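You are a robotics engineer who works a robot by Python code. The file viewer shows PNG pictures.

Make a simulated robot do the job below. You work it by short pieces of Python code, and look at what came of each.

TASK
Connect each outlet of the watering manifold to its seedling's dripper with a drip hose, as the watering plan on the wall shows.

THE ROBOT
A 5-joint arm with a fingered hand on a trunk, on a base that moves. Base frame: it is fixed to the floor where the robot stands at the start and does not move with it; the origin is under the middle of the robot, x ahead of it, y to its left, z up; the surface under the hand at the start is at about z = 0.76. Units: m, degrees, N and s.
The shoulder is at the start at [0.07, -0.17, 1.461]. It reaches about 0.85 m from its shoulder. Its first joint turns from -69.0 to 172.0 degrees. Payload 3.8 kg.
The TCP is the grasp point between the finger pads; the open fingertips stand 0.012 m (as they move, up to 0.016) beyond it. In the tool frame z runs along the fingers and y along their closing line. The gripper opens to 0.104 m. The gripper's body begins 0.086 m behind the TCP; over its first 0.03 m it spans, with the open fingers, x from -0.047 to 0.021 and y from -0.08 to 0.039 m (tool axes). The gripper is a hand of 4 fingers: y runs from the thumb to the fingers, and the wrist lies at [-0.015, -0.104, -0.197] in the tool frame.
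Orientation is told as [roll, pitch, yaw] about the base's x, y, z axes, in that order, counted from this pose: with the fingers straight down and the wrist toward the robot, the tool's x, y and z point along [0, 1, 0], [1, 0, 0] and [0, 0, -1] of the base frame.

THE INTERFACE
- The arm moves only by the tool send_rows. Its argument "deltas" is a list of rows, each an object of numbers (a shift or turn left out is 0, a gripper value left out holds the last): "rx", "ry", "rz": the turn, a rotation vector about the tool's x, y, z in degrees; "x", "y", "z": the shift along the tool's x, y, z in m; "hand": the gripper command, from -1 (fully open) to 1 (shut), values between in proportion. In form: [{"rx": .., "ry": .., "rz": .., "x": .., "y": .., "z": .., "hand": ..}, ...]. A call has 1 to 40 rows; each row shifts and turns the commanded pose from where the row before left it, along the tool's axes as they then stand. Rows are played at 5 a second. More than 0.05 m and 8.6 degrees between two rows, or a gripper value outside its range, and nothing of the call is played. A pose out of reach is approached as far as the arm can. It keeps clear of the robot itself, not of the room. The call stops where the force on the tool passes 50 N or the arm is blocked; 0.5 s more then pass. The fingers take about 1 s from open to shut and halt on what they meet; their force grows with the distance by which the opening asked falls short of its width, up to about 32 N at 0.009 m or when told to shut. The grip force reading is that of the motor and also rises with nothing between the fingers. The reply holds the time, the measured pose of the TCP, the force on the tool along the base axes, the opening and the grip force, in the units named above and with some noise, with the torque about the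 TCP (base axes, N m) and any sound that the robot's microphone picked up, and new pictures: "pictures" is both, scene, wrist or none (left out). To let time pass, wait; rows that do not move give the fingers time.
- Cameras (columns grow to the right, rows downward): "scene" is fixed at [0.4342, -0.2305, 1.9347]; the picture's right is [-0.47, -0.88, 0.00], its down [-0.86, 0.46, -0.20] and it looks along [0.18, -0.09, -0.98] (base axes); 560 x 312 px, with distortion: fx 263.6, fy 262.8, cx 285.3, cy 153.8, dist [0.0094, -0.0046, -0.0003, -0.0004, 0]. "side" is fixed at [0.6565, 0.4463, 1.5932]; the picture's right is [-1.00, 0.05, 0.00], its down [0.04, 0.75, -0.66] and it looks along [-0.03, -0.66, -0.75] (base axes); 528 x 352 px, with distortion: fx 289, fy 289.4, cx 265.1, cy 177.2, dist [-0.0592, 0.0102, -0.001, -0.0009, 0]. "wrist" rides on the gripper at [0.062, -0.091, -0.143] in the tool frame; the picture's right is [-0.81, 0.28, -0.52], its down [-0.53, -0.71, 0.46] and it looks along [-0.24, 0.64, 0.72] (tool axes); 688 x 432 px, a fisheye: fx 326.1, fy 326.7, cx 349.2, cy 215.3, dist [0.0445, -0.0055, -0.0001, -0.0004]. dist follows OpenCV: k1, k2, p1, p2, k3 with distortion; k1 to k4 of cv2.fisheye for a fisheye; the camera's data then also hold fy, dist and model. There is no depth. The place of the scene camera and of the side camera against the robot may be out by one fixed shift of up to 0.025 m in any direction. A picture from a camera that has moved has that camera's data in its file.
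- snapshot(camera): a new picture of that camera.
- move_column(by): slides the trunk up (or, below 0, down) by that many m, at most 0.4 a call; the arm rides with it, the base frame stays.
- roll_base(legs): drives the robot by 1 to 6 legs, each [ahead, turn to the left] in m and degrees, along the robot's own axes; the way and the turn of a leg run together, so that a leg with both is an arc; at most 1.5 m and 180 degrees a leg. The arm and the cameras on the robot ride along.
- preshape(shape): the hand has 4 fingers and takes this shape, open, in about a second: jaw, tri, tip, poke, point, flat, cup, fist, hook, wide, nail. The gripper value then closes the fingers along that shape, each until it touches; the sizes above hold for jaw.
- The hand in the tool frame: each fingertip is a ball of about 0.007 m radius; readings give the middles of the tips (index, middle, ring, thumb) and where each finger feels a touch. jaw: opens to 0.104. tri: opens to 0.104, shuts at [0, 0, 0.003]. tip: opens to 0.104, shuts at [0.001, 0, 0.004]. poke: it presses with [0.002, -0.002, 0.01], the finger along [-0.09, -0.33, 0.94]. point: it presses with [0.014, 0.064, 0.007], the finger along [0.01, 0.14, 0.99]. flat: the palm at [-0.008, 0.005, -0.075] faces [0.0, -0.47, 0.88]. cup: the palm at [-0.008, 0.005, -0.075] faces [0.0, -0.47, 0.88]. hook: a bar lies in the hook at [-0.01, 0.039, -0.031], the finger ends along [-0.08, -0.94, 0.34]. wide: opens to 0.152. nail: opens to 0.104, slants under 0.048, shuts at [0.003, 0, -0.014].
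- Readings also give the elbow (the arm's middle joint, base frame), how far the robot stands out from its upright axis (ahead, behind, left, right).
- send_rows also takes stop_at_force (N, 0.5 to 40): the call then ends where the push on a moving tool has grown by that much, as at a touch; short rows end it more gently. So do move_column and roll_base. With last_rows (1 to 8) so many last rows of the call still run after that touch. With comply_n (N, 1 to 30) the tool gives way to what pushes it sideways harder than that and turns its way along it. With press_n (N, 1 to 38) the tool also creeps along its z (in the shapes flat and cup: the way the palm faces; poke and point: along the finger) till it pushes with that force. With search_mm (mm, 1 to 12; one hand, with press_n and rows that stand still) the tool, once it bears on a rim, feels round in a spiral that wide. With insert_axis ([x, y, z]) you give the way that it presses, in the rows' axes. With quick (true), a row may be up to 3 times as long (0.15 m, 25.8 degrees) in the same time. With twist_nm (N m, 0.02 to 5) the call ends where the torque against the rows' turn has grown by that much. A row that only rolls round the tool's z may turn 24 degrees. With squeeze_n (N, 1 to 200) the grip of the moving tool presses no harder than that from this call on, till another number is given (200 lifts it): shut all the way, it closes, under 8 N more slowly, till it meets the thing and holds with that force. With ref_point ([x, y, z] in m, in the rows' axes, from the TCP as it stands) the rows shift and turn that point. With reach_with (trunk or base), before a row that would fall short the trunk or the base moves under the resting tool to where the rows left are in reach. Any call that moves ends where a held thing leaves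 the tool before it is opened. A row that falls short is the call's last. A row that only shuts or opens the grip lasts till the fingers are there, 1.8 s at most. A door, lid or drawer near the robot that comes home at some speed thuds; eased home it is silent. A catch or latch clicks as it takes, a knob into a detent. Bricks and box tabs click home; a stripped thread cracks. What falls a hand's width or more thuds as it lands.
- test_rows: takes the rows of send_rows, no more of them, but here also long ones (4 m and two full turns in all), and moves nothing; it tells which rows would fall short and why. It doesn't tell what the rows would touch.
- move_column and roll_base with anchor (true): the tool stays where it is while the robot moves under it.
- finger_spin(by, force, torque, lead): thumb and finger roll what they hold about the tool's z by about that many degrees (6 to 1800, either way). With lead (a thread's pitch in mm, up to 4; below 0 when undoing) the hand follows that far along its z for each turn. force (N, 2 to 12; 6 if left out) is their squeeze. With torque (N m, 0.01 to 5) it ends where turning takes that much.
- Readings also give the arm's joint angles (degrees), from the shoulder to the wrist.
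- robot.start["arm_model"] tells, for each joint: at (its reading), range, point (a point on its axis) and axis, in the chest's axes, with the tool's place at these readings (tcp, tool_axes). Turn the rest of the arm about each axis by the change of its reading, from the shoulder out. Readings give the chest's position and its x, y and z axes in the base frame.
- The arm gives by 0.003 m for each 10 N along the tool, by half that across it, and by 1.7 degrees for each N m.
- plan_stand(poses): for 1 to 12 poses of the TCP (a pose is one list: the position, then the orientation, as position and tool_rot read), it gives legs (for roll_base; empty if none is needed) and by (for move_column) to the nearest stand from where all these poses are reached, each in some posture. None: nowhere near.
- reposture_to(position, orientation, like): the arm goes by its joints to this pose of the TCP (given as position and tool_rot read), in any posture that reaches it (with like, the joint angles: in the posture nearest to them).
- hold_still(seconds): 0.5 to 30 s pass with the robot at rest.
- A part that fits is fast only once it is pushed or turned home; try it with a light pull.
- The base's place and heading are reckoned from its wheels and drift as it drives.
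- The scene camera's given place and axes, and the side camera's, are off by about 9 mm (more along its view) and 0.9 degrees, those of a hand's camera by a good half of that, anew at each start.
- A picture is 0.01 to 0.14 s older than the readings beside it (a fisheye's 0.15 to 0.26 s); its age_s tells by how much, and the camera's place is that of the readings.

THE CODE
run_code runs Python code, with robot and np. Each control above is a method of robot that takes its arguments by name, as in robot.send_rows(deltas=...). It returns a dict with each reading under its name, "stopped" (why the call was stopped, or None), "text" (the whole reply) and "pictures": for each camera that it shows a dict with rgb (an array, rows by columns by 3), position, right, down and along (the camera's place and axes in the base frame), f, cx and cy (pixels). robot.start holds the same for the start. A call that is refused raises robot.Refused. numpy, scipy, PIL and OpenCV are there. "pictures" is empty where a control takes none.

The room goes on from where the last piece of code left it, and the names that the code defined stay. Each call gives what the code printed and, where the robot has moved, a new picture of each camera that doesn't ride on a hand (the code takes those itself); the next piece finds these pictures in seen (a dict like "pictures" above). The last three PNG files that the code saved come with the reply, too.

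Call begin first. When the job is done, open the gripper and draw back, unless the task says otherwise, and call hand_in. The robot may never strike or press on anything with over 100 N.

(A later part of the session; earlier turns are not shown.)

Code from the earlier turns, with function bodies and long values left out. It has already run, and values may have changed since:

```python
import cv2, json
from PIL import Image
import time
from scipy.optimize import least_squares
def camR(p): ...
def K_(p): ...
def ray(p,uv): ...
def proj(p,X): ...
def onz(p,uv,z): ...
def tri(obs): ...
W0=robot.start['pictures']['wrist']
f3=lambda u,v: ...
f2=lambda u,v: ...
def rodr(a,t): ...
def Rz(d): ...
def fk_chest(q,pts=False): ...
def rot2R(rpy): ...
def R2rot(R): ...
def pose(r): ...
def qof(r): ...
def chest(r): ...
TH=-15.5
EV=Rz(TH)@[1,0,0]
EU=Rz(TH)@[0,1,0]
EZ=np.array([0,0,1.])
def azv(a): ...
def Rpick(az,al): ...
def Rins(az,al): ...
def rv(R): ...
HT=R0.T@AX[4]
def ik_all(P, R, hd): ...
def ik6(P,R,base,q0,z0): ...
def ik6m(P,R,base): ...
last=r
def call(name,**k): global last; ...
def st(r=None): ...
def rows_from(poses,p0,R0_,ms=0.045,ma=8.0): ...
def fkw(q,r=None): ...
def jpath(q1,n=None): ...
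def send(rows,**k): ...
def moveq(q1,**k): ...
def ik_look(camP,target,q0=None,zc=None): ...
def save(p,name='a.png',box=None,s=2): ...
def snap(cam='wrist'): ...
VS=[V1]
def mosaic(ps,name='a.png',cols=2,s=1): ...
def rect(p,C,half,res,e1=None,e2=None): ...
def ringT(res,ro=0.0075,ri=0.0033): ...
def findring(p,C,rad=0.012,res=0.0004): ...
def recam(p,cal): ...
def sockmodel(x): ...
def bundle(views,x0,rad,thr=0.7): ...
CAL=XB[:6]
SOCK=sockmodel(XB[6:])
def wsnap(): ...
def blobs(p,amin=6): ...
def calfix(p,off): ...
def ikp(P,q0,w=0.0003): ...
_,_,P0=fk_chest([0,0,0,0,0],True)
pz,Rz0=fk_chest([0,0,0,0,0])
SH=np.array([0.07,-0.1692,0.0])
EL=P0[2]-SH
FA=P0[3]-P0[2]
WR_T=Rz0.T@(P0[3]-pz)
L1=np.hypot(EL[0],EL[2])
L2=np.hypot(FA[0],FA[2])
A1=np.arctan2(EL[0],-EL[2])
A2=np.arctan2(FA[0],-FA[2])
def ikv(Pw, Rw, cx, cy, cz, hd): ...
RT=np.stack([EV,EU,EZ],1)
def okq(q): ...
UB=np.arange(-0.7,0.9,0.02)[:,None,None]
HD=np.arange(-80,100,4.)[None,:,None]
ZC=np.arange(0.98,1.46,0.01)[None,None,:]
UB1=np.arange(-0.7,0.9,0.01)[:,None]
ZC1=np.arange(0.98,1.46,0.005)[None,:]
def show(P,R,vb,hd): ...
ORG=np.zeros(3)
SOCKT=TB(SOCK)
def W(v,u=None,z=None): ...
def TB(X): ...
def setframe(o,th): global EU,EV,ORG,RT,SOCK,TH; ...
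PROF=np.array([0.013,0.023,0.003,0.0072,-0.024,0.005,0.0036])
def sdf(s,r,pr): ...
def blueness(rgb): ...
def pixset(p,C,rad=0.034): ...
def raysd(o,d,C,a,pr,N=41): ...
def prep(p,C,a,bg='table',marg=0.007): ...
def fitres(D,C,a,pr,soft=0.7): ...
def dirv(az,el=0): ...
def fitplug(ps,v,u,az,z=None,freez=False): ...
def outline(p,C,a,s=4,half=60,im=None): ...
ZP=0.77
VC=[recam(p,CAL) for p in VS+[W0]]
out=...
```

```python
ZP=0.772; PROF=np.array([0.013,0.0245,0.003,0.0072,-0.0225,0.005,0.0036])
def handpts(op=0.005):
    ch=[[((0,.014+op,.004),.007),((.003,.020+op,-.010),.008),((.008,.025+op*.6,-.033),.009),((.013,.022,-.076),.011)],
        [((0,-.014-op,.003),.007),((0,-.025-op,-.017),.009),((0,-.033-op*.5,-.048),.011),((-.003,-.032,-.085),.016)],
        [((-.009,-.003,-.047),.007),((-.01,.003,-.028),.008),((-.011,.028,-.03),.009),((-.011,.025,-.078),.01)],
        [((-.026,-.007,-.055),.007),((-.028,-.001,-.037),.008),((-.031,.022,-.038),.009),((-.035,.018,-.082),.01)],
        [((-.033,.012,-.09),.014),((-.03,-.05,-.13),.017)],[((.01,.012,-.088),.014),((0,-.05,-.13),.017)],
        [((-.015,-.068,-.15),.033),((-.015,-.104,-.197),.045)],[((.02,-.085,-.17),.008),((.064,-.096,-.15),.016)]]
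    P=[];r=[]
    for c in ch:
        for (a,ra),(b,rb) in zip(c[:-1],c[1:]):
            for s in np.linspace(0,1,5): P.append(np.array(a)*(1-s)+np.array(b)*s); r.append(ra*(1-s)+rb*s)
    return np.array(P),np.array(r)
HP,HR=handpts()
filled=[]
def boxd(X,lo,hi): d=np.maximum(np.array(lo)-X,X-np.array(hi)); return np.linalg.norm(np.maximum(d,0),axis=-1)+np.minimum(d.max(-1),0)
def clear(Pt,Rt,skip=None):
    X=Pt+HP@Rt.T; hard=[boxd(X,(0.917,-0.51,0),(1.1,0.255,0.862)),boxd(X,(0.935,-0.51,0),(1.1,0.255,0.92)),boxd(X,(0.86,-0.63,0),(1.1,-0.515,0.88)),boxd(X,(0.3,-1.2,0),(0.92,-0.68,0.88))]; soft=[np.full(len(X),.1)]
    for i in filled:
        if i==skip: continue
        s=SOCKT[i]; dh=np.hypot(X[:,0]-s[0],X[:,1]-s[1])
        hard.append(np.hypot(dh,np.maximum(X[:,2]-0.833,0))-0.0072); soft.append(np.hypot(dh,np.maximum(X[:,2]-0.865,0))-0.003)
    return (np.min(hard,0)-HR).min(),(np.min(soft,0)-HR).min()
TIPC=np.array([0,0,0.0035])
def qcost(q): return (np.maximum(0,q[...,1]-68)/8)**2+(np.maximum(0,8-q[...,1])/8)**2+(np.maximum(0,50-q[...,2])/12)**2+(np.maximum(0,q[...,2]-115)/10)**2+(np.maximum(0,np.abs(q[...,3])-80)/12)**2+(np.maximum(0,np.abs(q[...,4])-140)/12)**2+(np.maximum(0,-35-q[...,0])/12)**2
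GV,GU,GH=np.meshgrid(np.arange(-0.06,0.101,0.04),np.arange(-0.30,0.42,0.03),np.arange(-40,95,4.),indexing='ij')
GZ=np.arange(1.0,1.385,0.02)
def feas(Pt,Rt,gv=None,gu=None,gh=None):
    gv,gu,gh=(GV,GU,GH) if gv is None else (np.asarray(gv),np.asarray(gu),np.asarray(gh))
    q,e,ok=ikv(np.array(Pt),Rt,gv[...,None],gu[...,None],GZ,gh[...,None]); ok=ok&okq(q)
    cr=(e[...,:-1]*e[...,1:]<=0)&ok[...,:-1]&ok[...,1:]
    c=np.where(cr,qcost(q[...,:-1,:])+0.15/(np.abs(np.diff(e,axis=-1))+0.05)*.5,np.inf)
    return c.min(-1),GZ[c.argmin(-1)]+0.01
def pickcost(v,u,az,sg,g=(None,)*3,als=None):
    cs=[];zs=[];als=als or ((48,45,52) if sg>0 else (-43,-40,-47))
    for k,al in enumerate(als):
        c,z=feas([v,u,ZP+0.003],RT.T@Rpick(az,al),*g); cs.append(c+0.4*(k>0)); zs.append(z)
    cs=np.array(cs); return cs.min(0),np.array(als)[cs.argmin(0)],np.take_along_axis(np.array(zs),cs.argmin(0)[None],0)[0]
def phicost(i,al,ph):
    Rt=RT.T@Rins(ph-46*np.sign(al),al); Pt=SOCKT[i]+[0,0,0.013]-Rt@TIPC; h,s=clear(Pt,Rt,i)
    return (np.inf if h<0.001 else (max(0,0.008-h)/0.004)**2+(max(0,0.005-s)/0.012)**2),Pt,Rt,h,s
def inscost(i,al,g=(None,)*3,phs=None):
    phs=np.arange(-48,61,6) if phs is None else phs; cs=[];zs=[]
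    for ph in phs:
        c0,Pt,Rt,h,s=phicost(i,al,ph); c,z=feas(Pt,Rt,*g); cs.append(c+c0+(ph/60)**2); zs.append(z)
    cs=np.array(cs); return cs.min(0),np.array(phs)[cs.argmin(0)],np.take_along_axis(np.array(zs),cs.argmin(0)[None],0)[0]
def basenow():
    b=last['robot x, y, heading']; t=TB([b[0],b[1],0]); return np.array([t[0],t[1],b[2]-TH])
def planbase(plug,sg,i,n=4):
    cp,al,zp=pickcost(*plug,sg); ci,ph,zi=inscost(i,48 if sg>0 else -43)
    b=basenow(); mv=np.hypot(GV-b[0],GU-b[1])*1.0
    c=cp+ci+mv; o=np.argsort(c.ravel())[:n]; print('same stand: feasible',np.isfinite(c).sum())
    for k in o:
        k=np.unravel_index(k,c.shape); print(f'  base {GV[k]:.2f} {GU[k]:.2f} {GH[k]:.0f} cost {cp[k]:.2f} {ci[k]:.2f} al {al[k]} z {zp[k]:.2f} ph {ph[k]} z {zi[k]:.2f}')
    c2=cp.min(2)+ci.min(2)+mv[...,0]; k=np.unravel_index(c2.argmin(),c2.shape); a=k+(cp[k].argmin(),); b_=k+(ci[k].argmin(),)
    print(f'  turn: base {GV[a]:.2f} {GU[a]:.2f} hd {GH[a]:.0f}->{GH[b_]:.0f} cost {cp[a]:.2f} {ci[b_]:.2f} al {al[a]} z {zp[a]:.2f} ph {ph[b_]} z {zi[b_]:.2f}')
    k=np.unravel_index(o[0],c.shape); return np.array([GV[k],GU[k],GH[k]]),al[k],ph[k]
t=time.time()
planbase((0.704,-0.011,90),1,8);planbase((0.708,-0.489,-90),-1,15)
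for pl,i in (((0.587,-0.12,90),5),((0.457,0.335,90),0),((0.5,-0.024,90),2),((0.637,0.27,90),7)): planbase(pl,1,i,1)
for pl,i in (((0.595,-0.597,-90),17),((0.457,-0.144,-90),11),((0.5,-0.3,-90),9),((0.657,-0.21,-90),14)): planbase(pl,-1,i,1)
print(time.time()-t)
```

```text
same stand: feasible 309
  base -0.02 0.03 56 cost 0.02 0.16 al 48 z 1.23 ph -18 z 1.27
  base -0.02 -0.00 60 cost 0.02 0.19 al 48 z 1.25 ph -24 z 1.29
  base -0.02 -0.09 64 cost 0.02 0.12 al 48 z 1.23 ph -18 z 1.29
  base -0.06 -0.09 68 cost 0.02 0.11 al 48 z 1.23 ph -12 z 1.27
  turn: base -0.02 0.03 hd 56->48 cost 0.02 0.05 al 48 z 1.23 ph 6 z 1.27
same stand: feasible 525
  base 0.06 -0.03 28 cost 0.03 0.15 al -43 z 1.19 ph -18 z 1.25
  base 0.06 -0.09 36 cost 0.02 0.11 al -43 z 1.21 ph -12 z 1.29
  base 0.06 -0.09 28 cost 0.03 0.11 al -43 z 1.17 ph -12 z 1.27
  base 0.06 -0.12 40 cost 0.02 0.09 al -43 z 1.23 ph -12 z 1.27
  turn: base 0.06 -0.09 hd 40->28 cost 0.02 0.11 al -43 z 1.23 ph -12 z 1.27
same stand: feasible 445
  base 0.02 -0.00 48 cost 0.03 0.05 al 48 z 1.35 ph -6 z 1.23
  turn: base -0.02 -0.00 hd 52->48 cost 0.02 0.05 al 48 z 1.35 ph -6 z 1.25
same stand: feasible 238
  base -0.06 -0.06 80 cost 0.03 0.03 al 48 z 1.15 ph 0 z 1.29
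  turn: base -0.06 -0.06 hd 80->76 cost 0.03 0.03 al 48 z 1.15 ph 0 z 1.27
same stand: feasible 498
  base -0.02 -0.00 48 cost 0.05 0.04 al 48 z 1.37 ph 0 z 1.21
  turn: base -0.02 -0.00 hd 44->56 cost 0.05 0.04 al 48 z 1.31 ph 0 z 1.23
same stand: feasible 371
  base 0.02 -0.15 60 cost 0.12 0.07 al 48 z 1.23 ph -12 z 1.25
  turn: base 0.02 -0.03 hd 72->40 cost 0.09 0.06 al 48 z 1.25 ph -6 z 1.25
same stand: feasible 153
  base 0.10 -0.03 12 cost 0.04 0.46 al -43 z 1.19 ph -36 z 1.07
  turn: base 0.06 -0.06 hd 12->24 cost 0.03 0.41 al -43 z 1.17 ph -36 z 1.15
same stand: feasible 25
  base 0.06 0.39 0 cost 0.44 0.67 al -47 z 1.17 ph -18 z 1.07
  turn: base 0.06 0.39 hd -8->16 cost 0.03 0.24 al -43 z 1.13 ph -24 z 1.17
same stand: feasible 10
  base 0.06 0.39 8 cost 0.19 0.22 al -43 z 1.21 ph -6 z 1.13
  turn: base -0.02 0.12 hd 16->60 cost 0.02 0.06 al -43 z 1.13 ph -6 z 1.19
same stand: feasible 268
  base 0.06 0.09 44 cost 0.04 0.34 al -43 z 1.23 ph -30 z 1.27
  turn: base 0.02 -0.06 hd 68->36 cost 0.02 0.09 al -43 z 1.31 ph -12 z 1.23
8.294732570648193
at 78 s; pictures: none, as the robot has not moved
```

```python
wrap=lambda a:(a+180)%360-180
def zc_(): return last['chest position'][2]
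def column(z,**k):
    while abs(z-zc_())>0.0015:
        dn,up=last['trunk travel left (down, up)']; d=float(np.clip(z-zc_(),max(-0.39,dn),min(0.39,up)))
        if abs(d)<0.001: break
        r=call('move_column',by=d,**k)
        if r['stopped'] or abs(d)<0.39: break
def solve(Pf,Rf,par0,wz=0.0,wp=1.0,z0=None):
    """Rf(par)->R ; Pf(R)->P. returns q,zc,par,err"""
    b=basenow(); best=None
    pars=par0+np.array([0,-1,1,-2,2,-3,3,-4,4,-6,6,-8,8,-11,11,-14,14,-18,18.]); Z=np.arange(0.98,1.47,0.004)
    for par in pars:
        R=Rf(par); P=Pf(R); q,e,ok=ikv(TB(P),RT.T@R,b[0],b[1],Z,b[2]); ok=ok&okq(q)
        c=np.where(ok,qcost(q)+(e/0.25)**2+wp*((par-par0)/3)**2+wz*((Z-(z0 or zc_()))/0.03)**2+(np.maximum(0,Z-1.38)/0.03)**2,np.inf); k=c.argmin()
        if best is None or c[k]<best[0]: best=(c[k],q[k],Z[k],par,e[k],P,R)
    return dict(zip(('c','q','z','par','e','P','R'),best))
def fkz(q,z):
    p,R=fkw(q); return p+[0,0,z-zc_()],R
def lowest(p,R): return (p[2]+(HP@R.T)[:,2]-HR).min()
def goq(q,z,zsafe=0.90,**k):
    """joint move with trunk raised so that the hand stays above zsafe, then trunk to z"""
    path=jpath(np.array(q,float)); lo=min(lowest(p,R) for p,R in path+[pose(last)]); need=zc_()+zsafe-lo
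    zt=max(need,min(z,zc_()) if need<zc_() else 0, z)
    if zt>1.487: print('WARN cannot raise enough',zt)
    if zt>zc_() or abs(zt-zc_())>0.03: column(zt)
    r=moveq(q,**k)
    if r['stopped']: return r
    column(z,**k); return last
def goto(P,R,ms=0.02,ma=5,still=0,**k):
    return send(rows_from([(P,R)],*pose(last),ms=ms,ma=ma)+[{}]*still,**k)
def gobase(v,u,hd):
    b=basenow(); d=np.array([v,u])-b[:2]; L=np.linalg.norm(d)
    if L<0.012: legs=[[0,wrap(hd-b[2])]]
    else:
        a=np.degrees(np.arctan2(d[1],d[0])); opts=[]
        for s,aa in ((1,a),(-1,wrap(a+180))): opts.append((abs(wrap(aa-b[2]))+abs(wrap(hd-aa)),[[0,wrap(aa-b[2])],[s*L,0],[0,wrap(hd-aa)]]))
        legs=min(opts)[1]
    legs=[[float(a),float(t)] for a,t in legs if abs(a)>0.002 or abs(t)>0.4]
    if legs: call('roll_base',legs=legs)
    print('base',basenow())
QH=np.array([-5,40,105,-50,90.]); print(fk_chest(QH))
moveq([20,30,115,-60,0]);moveq(QH);st()
gobase(0,0,58)
print(last['text'][:900])
s=solve(lambda R:W(0.704,-0.011,ZP+0.001)-R@TIPC,lambda a:Rpick(90,a),48);print(s)
```

```text
(array([ 0.5391, -0.405 , -0.3781]), array([[ 0.6262,  0.5127,  0.5874],
       [ 0.5266, -0.8337,  0.1663],
       [ 0.5749,  0.2052, -0.7921]]))
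t 88.4 P [ 0.6297 -0.2437  1.0825] q [ -4.4  39.4 105.1 -50.8  89.3] zc 1.4593 base [-0.0005, -0.0005, 0.1] F [-1.0, 0.2, -0.9] w 0.0161 g 0.0
base [ 0.0007 -0.0016 58.1   ]
time: 90.9
position: [0.6701, 0.0668, 1.0823]
tool_rot: [35.8, -11.8, -16.0]
contact_force: [-0.3, 0.2, 0.3]
moment: [0.02, 0.03, 0.0]
width: 0.0161
gripper_force: 0.0
shape: tip
fingertips: [[0.0005, 0.0139, 0.0035], [-0.0085, -0.0038, -0.0469], [-0.0252, -0.0065, -0.0555], [0.0004, -0.0157, 0.0031]]
joint angles: [-4.3, 39.3, 0.0, 105.0, 0.0, -50.8, 89.2]
elbow: [0.3148, -0.2295, 1.1951]
trunk travel left (down, up): [-0.912, 0.028]
robot x, y, heading: [0.0003, -0.0017, 42.6]
stands out: [0.562, 0.272, 0.309, 0.47]
chest position: [0.0001, -0.0015, 1.46]
chest axes: [[0.7381, 0.6747, 0.0003], [-0.6747, 0.7381, 0.0005], [0.0001, -0.0006, 1.0]]
{'c': np.float64(0.12247909117773852), 'q': array([-30.4854,  60.4137,  65.8019,   8.6024, 125.2685]), 'z': np.float64(1.2600000000000002), 'par': np.float64(49.0), 'e': np.float64(-0.02665518250104871), 'P': array([ 0.6748, -0.2009,  0.7756]), 'R': array([[ 0.2017,  0.9636,  0.1753],
       [ 0.7273, -0.2672,  0.6322],
       [ 0.6561, -0.    , -0.7547]])}
at 91 s; pictures: scene, side
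```

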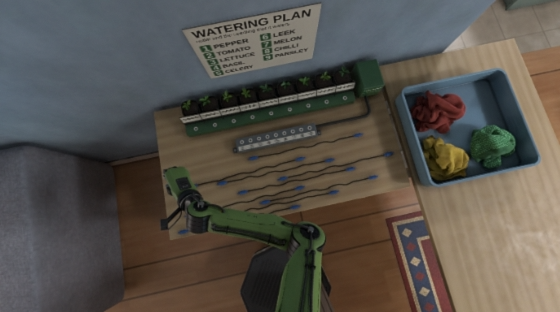

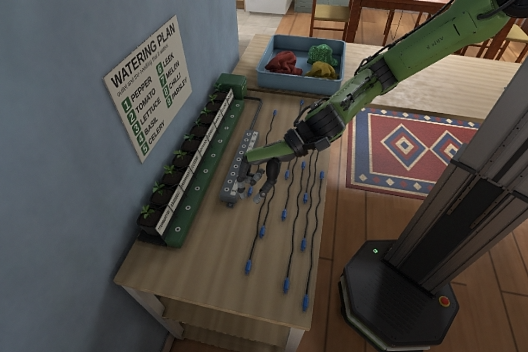

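```python
def localize(p,rad=0.016,verbose=True):
    obs=[]
    for i in range(18):
        if i in filled: continue
        if np.linalg.norm(SOCK[i]-p['position'])>0.55: continue
        uv,sc=findring(p,SOCK[i],rad if i<9 else rad*1.8)
        if sc>0.78: obs.append((i,onz(p,uv,SOCKT[i,2]),np.linalg.norm(SOCK[i]-p['position'])))
    if not obs: print('loc: no rings'); return False
    A=np.array([SOCKT[i,:2] for i,_,_ in obs]);B=np.array([x[:2] for _,x,_ in obs]); w=np.array([(0.25/d)**2 for _,_,d in obs]); bc=np.array(last['robot x, y, heading'][:2]); bt=TB([*bc,0])[:2]
    def f(x):
        R2=Rz(TH+x[2])[:2,:2]; X=(A-bt)@R2.T+bc+x[:2]/1e3
        return np.r_[((X-B)*w[:,None]).ravel()/0.0007,x[:2]/8,x[2]/1.0]
    s=least_squares(f,np.zeros(3),loss='soft_l1'); x=s.x
    setframe(bc+x[:2]/1e3-Rz(TH+x[2])[:2,:2]@bt,TH+x[2])
    if verbose: print('loc',[o[0] for o in obs],'shift',x.round(2),'res mm',(np.abs(s.fun[:-3]).max()*0.7).round(1))
    return True
def hand(w): return float(1-2*w/0.104)
goq(s['q'],s['z']+0.13); call('send_rows',deltas=[{'hand':hand(0.024)},{},{}]);st()
p=wsnap(); localize(p); x,e=fitplug([p],0.704,-0.011,90);print(x,e); save(p,s=1.5)
```

```text
t 97.6 P [ 0.7019 -0.015   0.9051] q [-30.6  60.4  65.8   8.8 125.2] zc 1.3902 base [0.0003, -0.0017, 42.6] F [0.04, -0.01, -0.06] w 0.025 g 0.0
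loc [9, 10, 11] shift [ 0.33 -0.72 -0.1 ] res mm 0.1
[ 0.7042 -0.0101 90.5376  0.772   0.    ] 0.0623309085949288
at 98 s; pictures: scene, side, a.png
```

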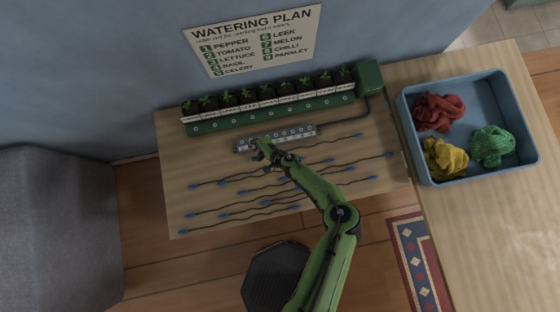

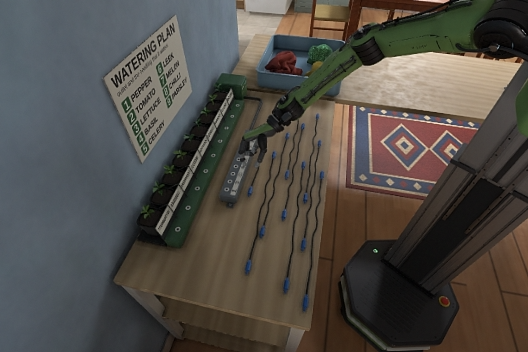

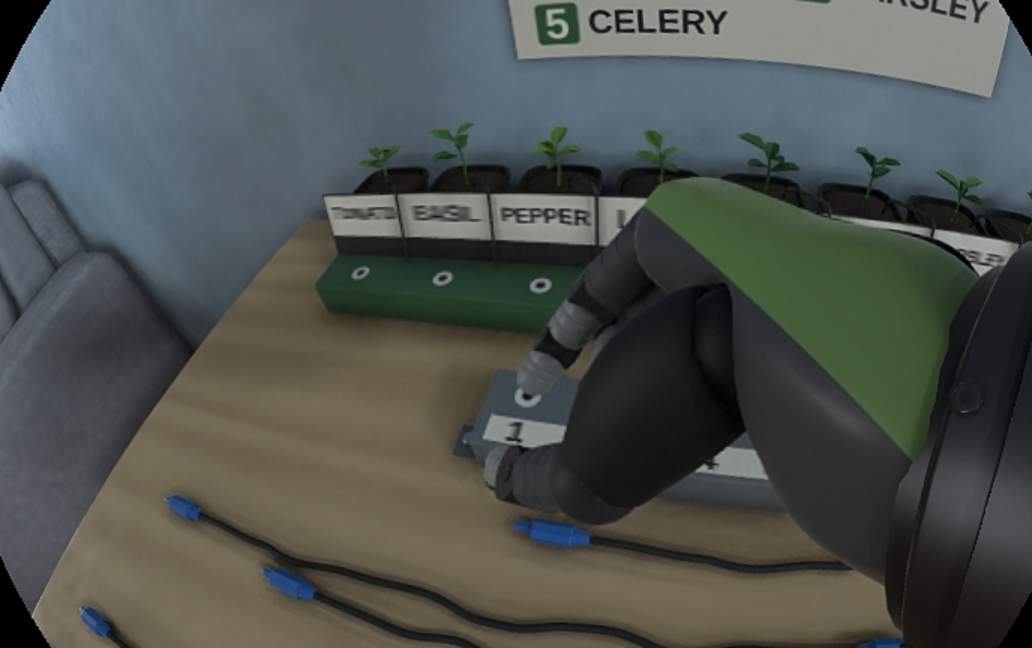

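```python
def grid(im,C,half,res,step=0.01,lab=2):
    im=np.ascontiguousarray(im); c=TB(C); h=np.broadcast_to(half,2); H,Wd=im.shape[:2]
    for k in range(int(np.ceil((c[0]-h[1])/step)),int((c[0]+h[1])/step)+1):
        y=int(round(H//2-(k*step-c[0])/res)); cv2.line(im,(0,y),(12,y),(255,255,0),1)
        if k%lab==0: cv2.putText(im,f'{k*step:.2f}',(14,y+4),0,0.4,(255,255,0),1)
    for k in range(int(np.ceil((c[1]-h[0])/step)),int((c[1]+h[0])/step)+1):
        x=int(round(Wd//2-(k*step-c[1])/res)); cv2.line(im,(x,0),(x,10),(255,255,0),1)
        if k%lab==0: cv2.putText(im,f'{k*step:.2f}',(x-16,24),0,0.4,(255,255,0),1)
    return im
C=W(0.76,0.0,0.8026); a=grid(rect(VC[0],C,0.06,0.0003)[0],C,0.06,0.0003);b=grid(rect(p,C,0.06,0.0003)[0],C,0.06,0.0003)
C=W(0.74,0.0,0.765); c=grid(rect(VC[0],C,0.06,0.0003)[0],C,0.06,0.0003)
mosaic([a,b,c],cols=3)
```

```text
at 98 s; pictures: a.png
```

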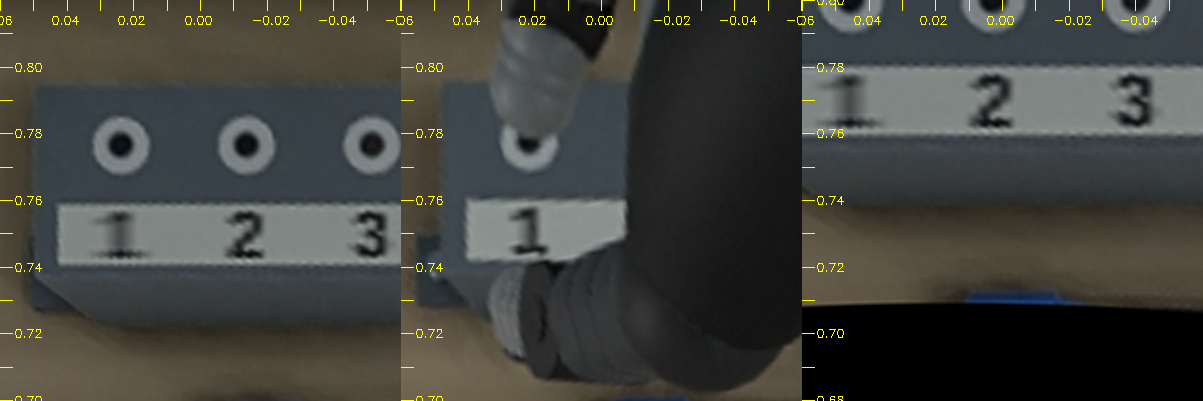

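```python
HP,HR=handpts(0.004)
PL=x.copy()
s=solve(lambda R:W(PL[0]-0.001,PL[1],ZP+0.001)-R@TIPC,lambda a:Rpick(80,a),48);print({k:s[k] for k in ('q','z','par','e')})
X=TB(s['P'])+HP@(RT.T@s['R']).T; print((boxd(X,(0.737,-0.31,0),(0.795,0.05,0.803))-HR).min())
goq(s['q'],s['z']+0.06,zsafe=0.82); call('send_rows',deltas=[{'hand':hand(0.022)},{},{}])
goto(s['P']+[0,0,0.025],s['R'],still=2); st(); print(TB(s['P']),np.degrees(rv(pose(last)[1].T@s['R'])))
p1=wsnap()
goto(s['P']+[0,0,-0.006],s['R'],ms=0.002,stop_at_force=2.5); st(); print(last['text'][:700])
p2=wsnap()
mosaic([p1['rgb'][180:400,250:450],p2['rgb'][180:400,250:450]],s=3)
```

```text
{'q': array([-18.9617,  48.0229,  55.4224,   5.4488, 116.9042]), 'z': np.float64(1.3240000000000003), 'par': np.float64(48.0), 'e': np.float64(0.13865408921201566)}
0.0013419506368994357
t 101.7 P [ 0.6996 -0.0135  0.8215] q [-15.7  45.2  50.8   7.5 113.6] zc 1.3862 base [0.0003, -0.0017, 42.6] F [0.5, 0.4, 1.0] w 0.0214 g 0.1
[ 0.7028 -0.0124  0.7756] [ 1.0446 -0.2956 -0.409 ]
t 103.4 P [ 0.6988 -0.0131  0.8112] q [-13.5  43.7  47.1   9.6 111.2] zc 1.3862 base [0.0003, -0.0017, 42.6] F [-0.2, -0.2, 0.7] w 0.0214 g 0.0
time: 103.4
position: [0.6699, -0.2012, 0.8112]
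tool_rot: [42.2, -0.9, -26.6]
contact_force: [-0.2, -0.2, 0.7]
moment: [-0.01, -0.01, 0.0]
width: 0.0214
gripper_force: 0.0
shape: tip
fingertips: [[0.0002, 0.0181, 0.0035], [-0.0085, -0.0038, -0.0469], [-0.0243, -0.0074, -0.0551], [-0.0003, -0.0195, 0.0025]]
joint angles: [-13.5, 43.7, 0.0, 47.1, 0.0, 9.6, 111.2]
elbow: [0.302, -0.271, 1.1409]
out of reach, approached as far as the arm can: row 7 (row 7: the arm can't take that pose from this posture; short by 0.004 m and 1.0 degrees)
joints allow a turn about the tool's z of: [0.0, -10.0]
trunk travel left (down, up): [-0.836, 0.104]
robot x, y, heading: [0.0003, -0.0017, 42.6]
stands out: [0
at 103 s; pictures: scene, side, a.png
```

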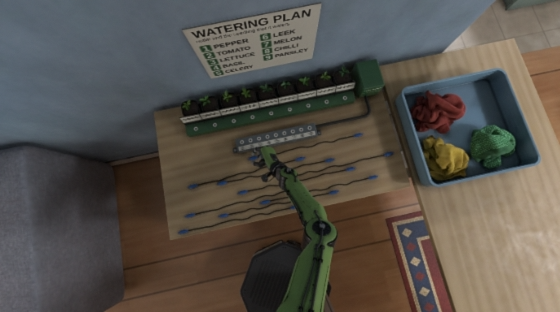

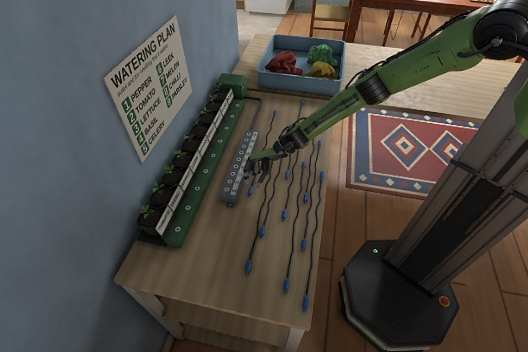

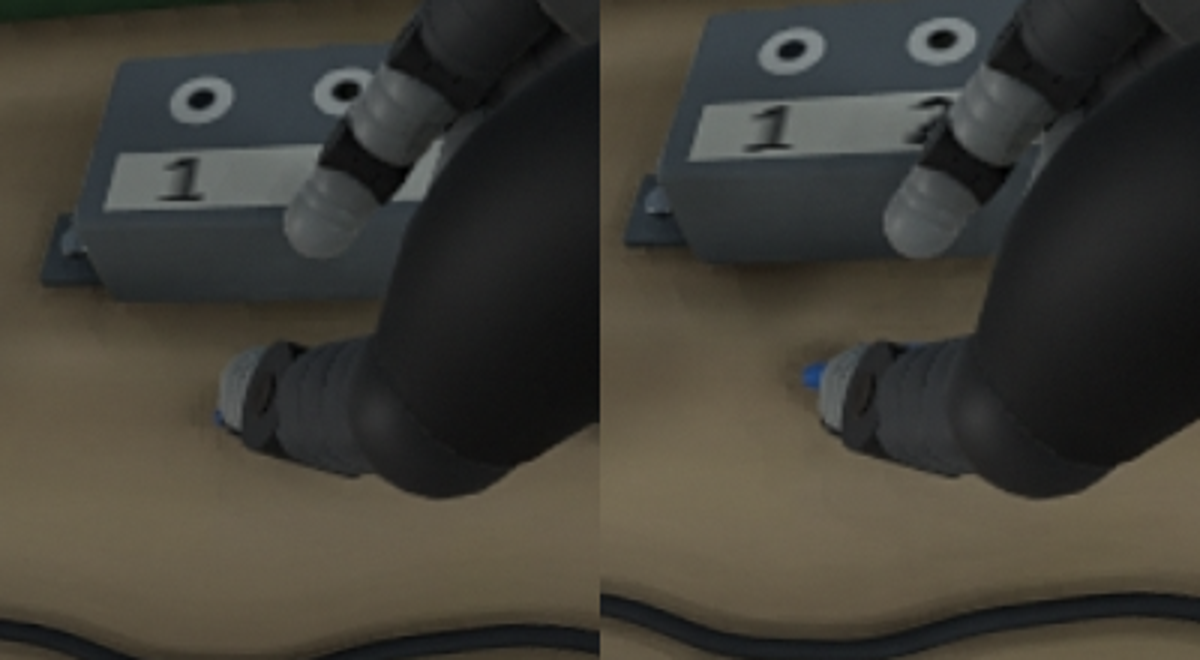

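```python
def dq_for(P,R,free=None,wr=0.05):
    p0,R0_=pose(last); q0=qof(last); pf,Rf=fkw(q0)
    def pred(q):
        p,Rr=fkw(q); return p0+p-pf,Rr@Rf.T@R0_
    def f(d):
        p,Rr=pred(q0+d); e=rv(Rr@R.T)
        if free is not None: e=e-0.9*free*(e@free)
        return np.r_[(p+Rr@TIPC)-(P+R@TIPC),e*wr]*1000
    s=least_squares(f,np.zeros(5)); return q0+s.x,pred
def fine(P,R,free=None,it=2,tol=0.0005,**k):
    for i in range(it):
        q,pred=dq_for(P,R,free); q0=qof(last); p0,R0_=pose(last); p1,R1=pred(q)
        if np.linalg.norm(p1-p0)<tol and np.linalg.norm(rv(R1@R0_.T))<0.005: break
        n=int(max(1,np.ceil(np.linalg.norm(p1-p0)/0.01),np.ceil(np.abs(q-q0).max()/3)))
        r=send(rows_from([pred(q0+(q-q0)*t) for t in np.linspace(0,1,n+1)[1:]],p0,R0_)+[{}],**k)
        if r['stopped']: break
def err(P,R):
    p,Rr=pose(last); return ((p+Rr@TIPC-P-R@TIPC)@RT*1000).round(1),(np.degrees(rv(Rr@R.T))@RT).round(1)
def dz(d,**k): return call('move_column',by=float(d),**k)
def brief():
    keep=[l for l in last['text'].split('\n') if not l.startswith(('time','position','tool_rot','shape','joint','elbow','trunk','robot x','stands','chest','width','gripper_force'))]
    print(' | '.join(keep))
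H=s['z']-0.0; off=zc_()-s['z']
fine(s['P']+[0,0,off],s['R'],free=s['R'][:,1],it=3); print(off,err(s['P']+[0,0,off],s['R']))
dz(s['P'][2]+0.018-last['position'][2]); fine(s['P']+[0,0,0.018],s['R'],free=s['R'][:,1]); print(err(s['P'],s['R']))
p1=wsnap()
dz(-0.024,stop_at_force=2.5); st(); brief(); print(err(s['P'],s['R']))
p2=wsnap()
mosaic([p1['rgb'][180:400,250:450],p2['rgb'][180:400,250:450]],s=3)
```

```text
0.06219999999999981 (array([-0.1,  0.8, -0.6]), array([ 0.6, -0.1, -0.1]))
(array([-1.7, -0.6, 18.4]), array([-0. , -0.1, -0.1]))
STOPPED move_column the force on the tool changed by as much as was asked; the commanded pose is now the measured one
t 110.6 P [ 0.704  -0.0149  0.7712] q [-19.6  48.6  56.3   5.3 117.7] zc 1.3162 base [0.0003, -0.0017, 42.6] F [0.0, 0.2, 1.0] w 0.0243 g 0.1
contact_force: [0.0, 0.2, 1.0] | moment: [-0.01, 0.06, -0.01] | fingertips: [[0.0002, 0.0181, 0.0035], [-0.0085, -0.0038, -0.0469], [-0.0243, -0.0074, -0.0551], [-0.0003, -0.0195, 0.0025]] | touch: [-, -, -, [-0.0066, -0.0196, 0.0107]] | stopped: the force on the tool changed by as much as was asked; the commanded pose is now the measured one
(array([ 1.2, -2.4, -4.4]), array([ 0.2, -0. , -0. ]))
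at 111 s; pictures: scene, side, a.png
```

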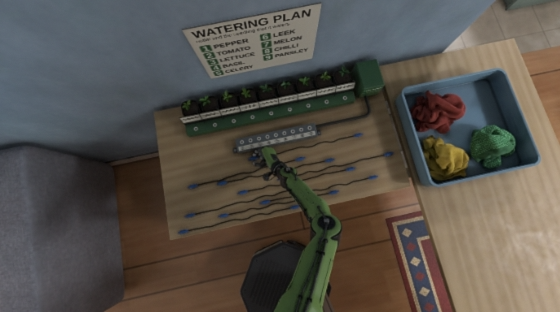

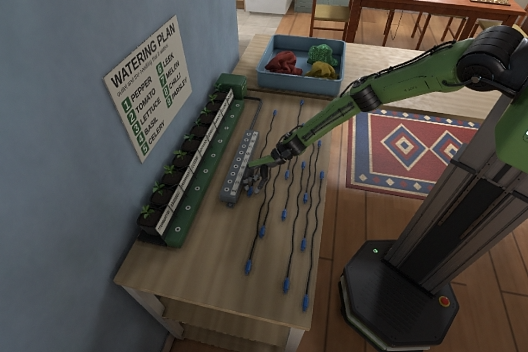

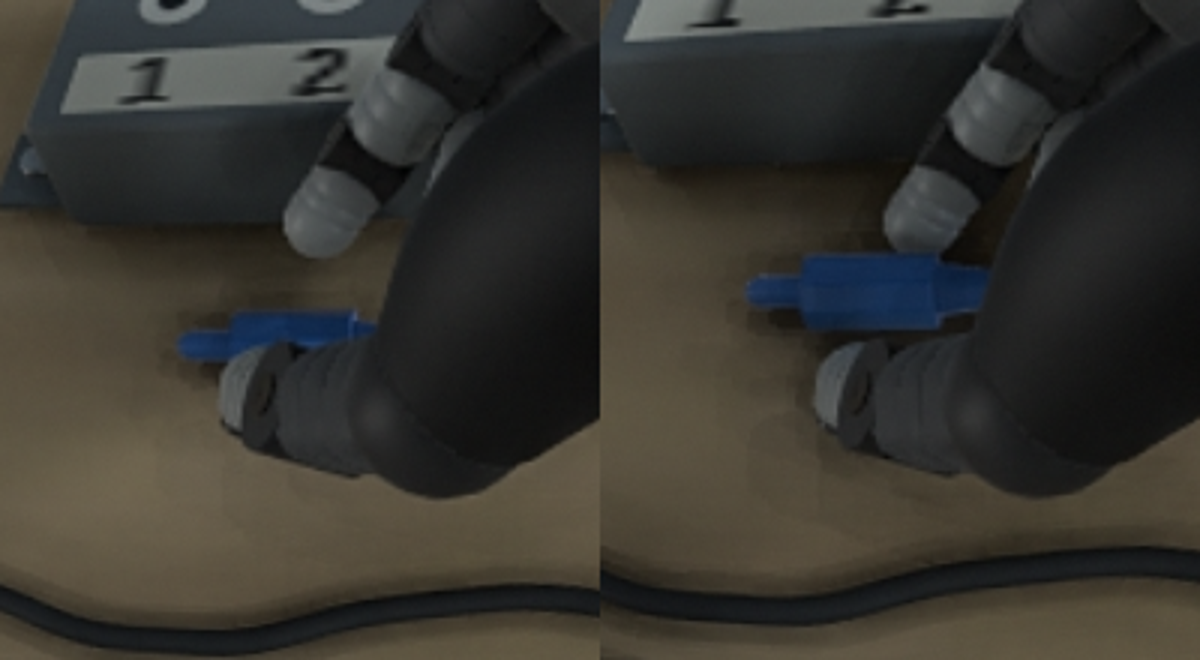

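```python
def tool_cam(p):
    P,R=pose(p['r']); q=dict(p); q['position']=R.T@(p['position']-P)
    for k in ('right','down','along'): q[k]=R.T@p[k]
    return q
for pp in VC+[p,p1,p2]:
    t=tool_cam(pp); print(t['position']*1000,t['along'],t['right'])
def balls(p,s=6,box=(300,200,420,340)):
    t=tool_cam(p); im=np.array(Image.fromarray(p['rgb']).crop(box).resize(((box[2]-box[0])*s,(box[3]-box[1])*s),Image.BICUBIC)); im=(255*(im/255.)**0.7).astype(np.uint8)
    for k in (0,3):
        c=np.array(p['r']['fingertips'][k]); d=c-t['position']; d/=np.linalg.norm(d); e1=np.cross(d,[1,0,0]);e1/=np.linalg.norm(e1);e2=np.cross(d,e1)
        for a in np.linspace(0,6.28,40):
            uv=(proj(t,c+0.007*(np.cos(a)*e1+np.sin(a)*e2))-box[:2]+.5)*s; cv2.circle(im,tuple(uv.astype(int)),1,(255,255,0),-1)
    return im
print(fitplug([p,p1,p2],0.704,-0.01,90,freez=True)); print(fitplug([p2],0.704,-0.01,90,freez=True))
mosaic([balls(p2,5),balls(VC[0],5)])
for i in range(4): call('hold_still',seconds=0.5); print(TB(last['position']),qof(last),last['chest position'])
```

```text
[  58.8635  -90.0991 -140.9767] [-0.2463  0.6449  0.7235] [-0.814   0.2675 -0.5155]
[  58.1085  -88.4633 -140.3565] [-0.2456  0.6454  0.7233] [-0.8146  0.2671 -0.5148]
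[  60.0134  -89.8089 -141.1025] [-0.2461  0.643   0.7253] [-0.814   0.2691 -0.5148]
[  59.6679  -91.6834 -140.37  ] [-0.2449  0.6456  0.7234] [-0.8137  0.2689 -0.5154]
[  59.2114  -90.4136 -142.4048] [-0.2448  0.6451  0.7239] [-0.8145  0.2683 -0.5145]
[  60.6992  -91.601  -142.7484] [-0.242   0.6455  0.7244] [-0.8156  0.2691 -0.5123]
[  58.8369  -89.5138 -139.9378] [-0.2434  0.6485  0.7213] [-0.8141  0.2677 -0.5154]
[  58.3148  -90.1218 -142.5691] [-0.2442  0.6459  0.7233] [-0.8153  0.2671 -0.5138]
[  59.484   -90.7974 -140.4621] [-0.2455  0.6459  0.7229] [-0.8133  0.2684 -0.5161]
(array([ 0.7069, -0.0081, 90.2778,  0.763 , -1.2435]), np.float64(0.12271035145224635))
(array([  0.7019,  -0.0094,  80.5857,   0.7708, -14.9116]), np.float64(0.1401491472258263))
[ 0.7039 -0.0149  0.7712] [-19.6  48.6  56.2   5.3 117.6] [0.0001, 0.0006, 1.3162]
[ 0.7037 -0.0154  0.7717] [-19.7  48.7  56.3   5.3 117.7] [-0.0002, 0.0006, 1.3162]
[ 0.7038 -0.0152  0.7716] [-19.7  48.7  56.3   5.3 117.7] [-0.0001, 0.0006, 1.3162]
[ 0.704  -0.0152  0.7714] [-19.6  48.6  56.2   5.3 117.7] [-0.0, 0.0006, 1.3162]
at 113 s; pictures: scene, side, a.png
```

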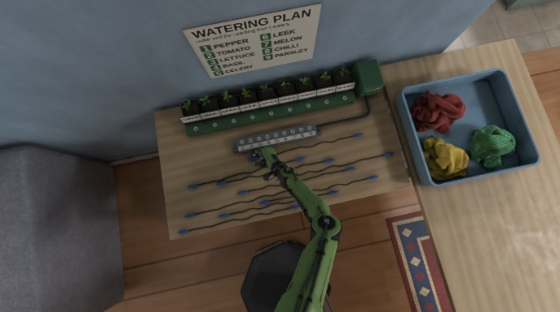

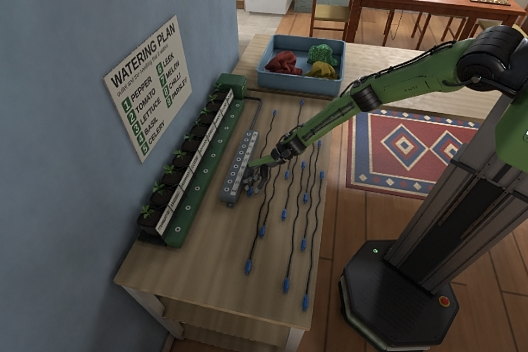

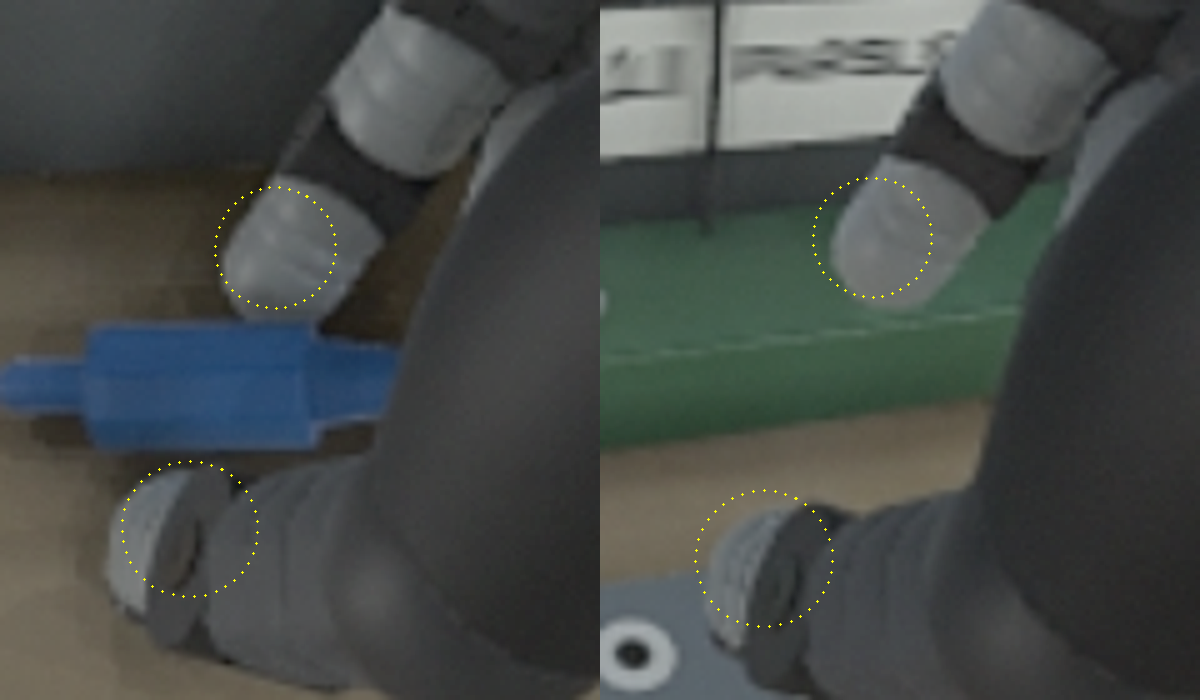

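```python
call('send_rows',deltas=[{'hand':1.0},{},{}],squeeze_n=15); st(); brief()
p3=wsnap()
dz(0.05); call('hold_still',seconds=0.6); st(); brief()
p4=wsnap()
mosaic([p3['rgb'][180:400,250:450],p4['rgb'][180:400,250:450]],s=3)
```

```text
t 114.1 P [ 0.704  -0.015   0.7708] q [-19.5  48.6  56.1   5.4 117.6] zc 1.3162 base [0.0003, -0.0017, 42.6] F [-0.17, 0.14, 0.84] w 0.0129 g 6.8
contact_force: [0.3, 0.8, 0.7] | mean force: [-0.17, 0.14, 0.84] | moment: [0.0, 0.01, 0.02] | fingertips: [[0.001, 0.0115, 0.0037], [-0.0087, -0.0033, -0.0521], [-0.0249, -0.0066, -0.0619], [0.0013, -0.0118, 0.0016]] | touch: [[0.0, 0.0062, 0.0031], -, -, [-0.0001, -0.007, 0.0049]]
t 115.9 P [ 0.7047 -0.014   0.8215] q [-19.6  48.6  56.2   5.4 117.6] zc 1.3671 base [0.0003, -0.0017, 42.6] F [0.15, -0.11, -0.32] w 0.013 g 7.1
contact_force: [0.2, 0.2, -0.2] | mean force: [0.15, -0.11, -0.32] | moment: [-0.03, -0.03, 0.0] | fingertips: [[0.001, 0.0115, 0.0037], [-0.0084, -0.002, -0.0577], [-0.0247, -0.004, -0.0659], [0.0013, -0.0118, 0.0016]] | touch: [[-0.0001, 0.0066, 0.0025], -, -, [0.0003, -0.0068, 0.004]]
at 116 s; pictures: scene, side, a.png
```

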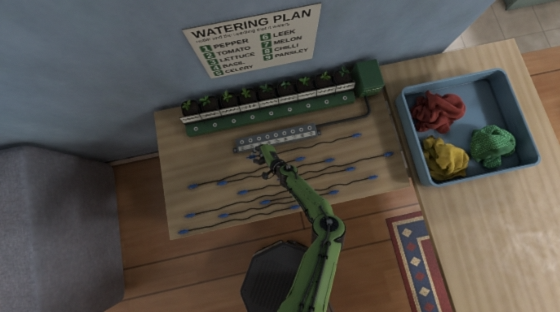

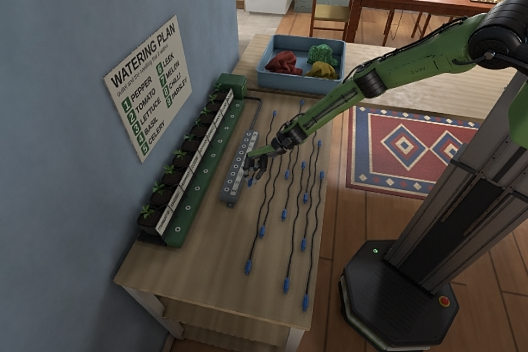

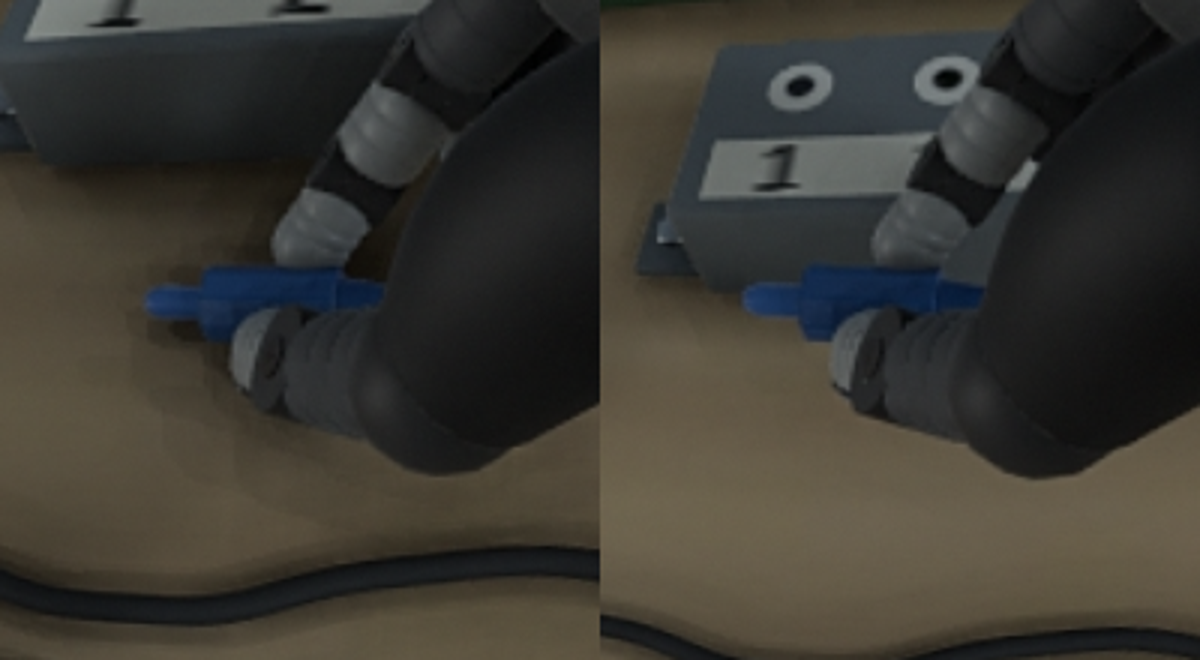

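```python
NV=[p,p1,p2,p3,p4]
print(planbase.__name__, inscost(8,48,tuple(basenow()[:,None])))
def Rins_a(a,ph):
    """tool orientation that puts tool-frame direction a straight down, with the hand axis at table azimuth ph"""
    a=a/np.linalg.norm(a); e=HT-a*(HT@a); e/=np.linalg.norm(e); d=azv(ph)
    return np.stack([-EZ,d,np.cross(-EZ,d)],1)@np.stack([a,e,np.cross(a,e)],1).T
A_T=s['R'].T@dirv(88); print(A_T)
C_T=TIPC.copy()
si=solve(lambda R:SOCK[8]+[0,0,0.025]-R@C_T,lambda ph:Rins_a(A_T,ph),-15,wp=0.05);print({k:si[k] for k in ('q','z','par','e')})
print([ (TB(p_).round(2)) for p_,R_ in jpath(si['q'])][::4])
goq(si['q'],si['z']+0.05,zsafe=0.85); call('send_rows',deltas=[{},{},{}]); st(); brief()
p5=wsnap(); NV.append(p5); save(p5,s=1.5)
```

```text
planbase (array([0.1935]), array([-24]), array([1.29]))
[ 0.7359 -0.1392  0.6626]
{'q': array([-38.9536,  70.5613,  66.5458, -48.2371,  69.8804]), 'z': np.float64(1.2560000000000002), 'par': np.float64(-29.0), 'e': np.float64(0.1792800972813461)}
[array([ 0.71, -0.03,  0.82]), array([ 0.74, -0.12,  0.83]), array([ 0.76, -0.2 ,  0.87]), array([ 0.77, -0.26,  0.92])]
t 122.9 P [ 0.7761 -0.2795  0.8797] q [-38.3  70.2  66.1 -48.   69.5] zc 1.3069 base [0.0003, -0.0017, 42.6] F [0.38, 0.16, -0.3] w 0.0132 g 6.9
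contact_force: [0.6, -0.3, -0.4] | mean force: [0.38, 0.16, -0.3] | moment: [0.03, -0.01, 0.0] | fingertips: [[0.001, 0.0115, 0.0037], [-0.0084, -0.002, -0.0577], [-0.0247, -0.004, -0.0659], [0.0013, -0.0118, 0.0016]] | touch: [[-0.0002, 0.0072, 0.0034], -, -, [0.0003, -0.0069, 0.0038]]
at 123 s; pictures: scene, side, a.png
```

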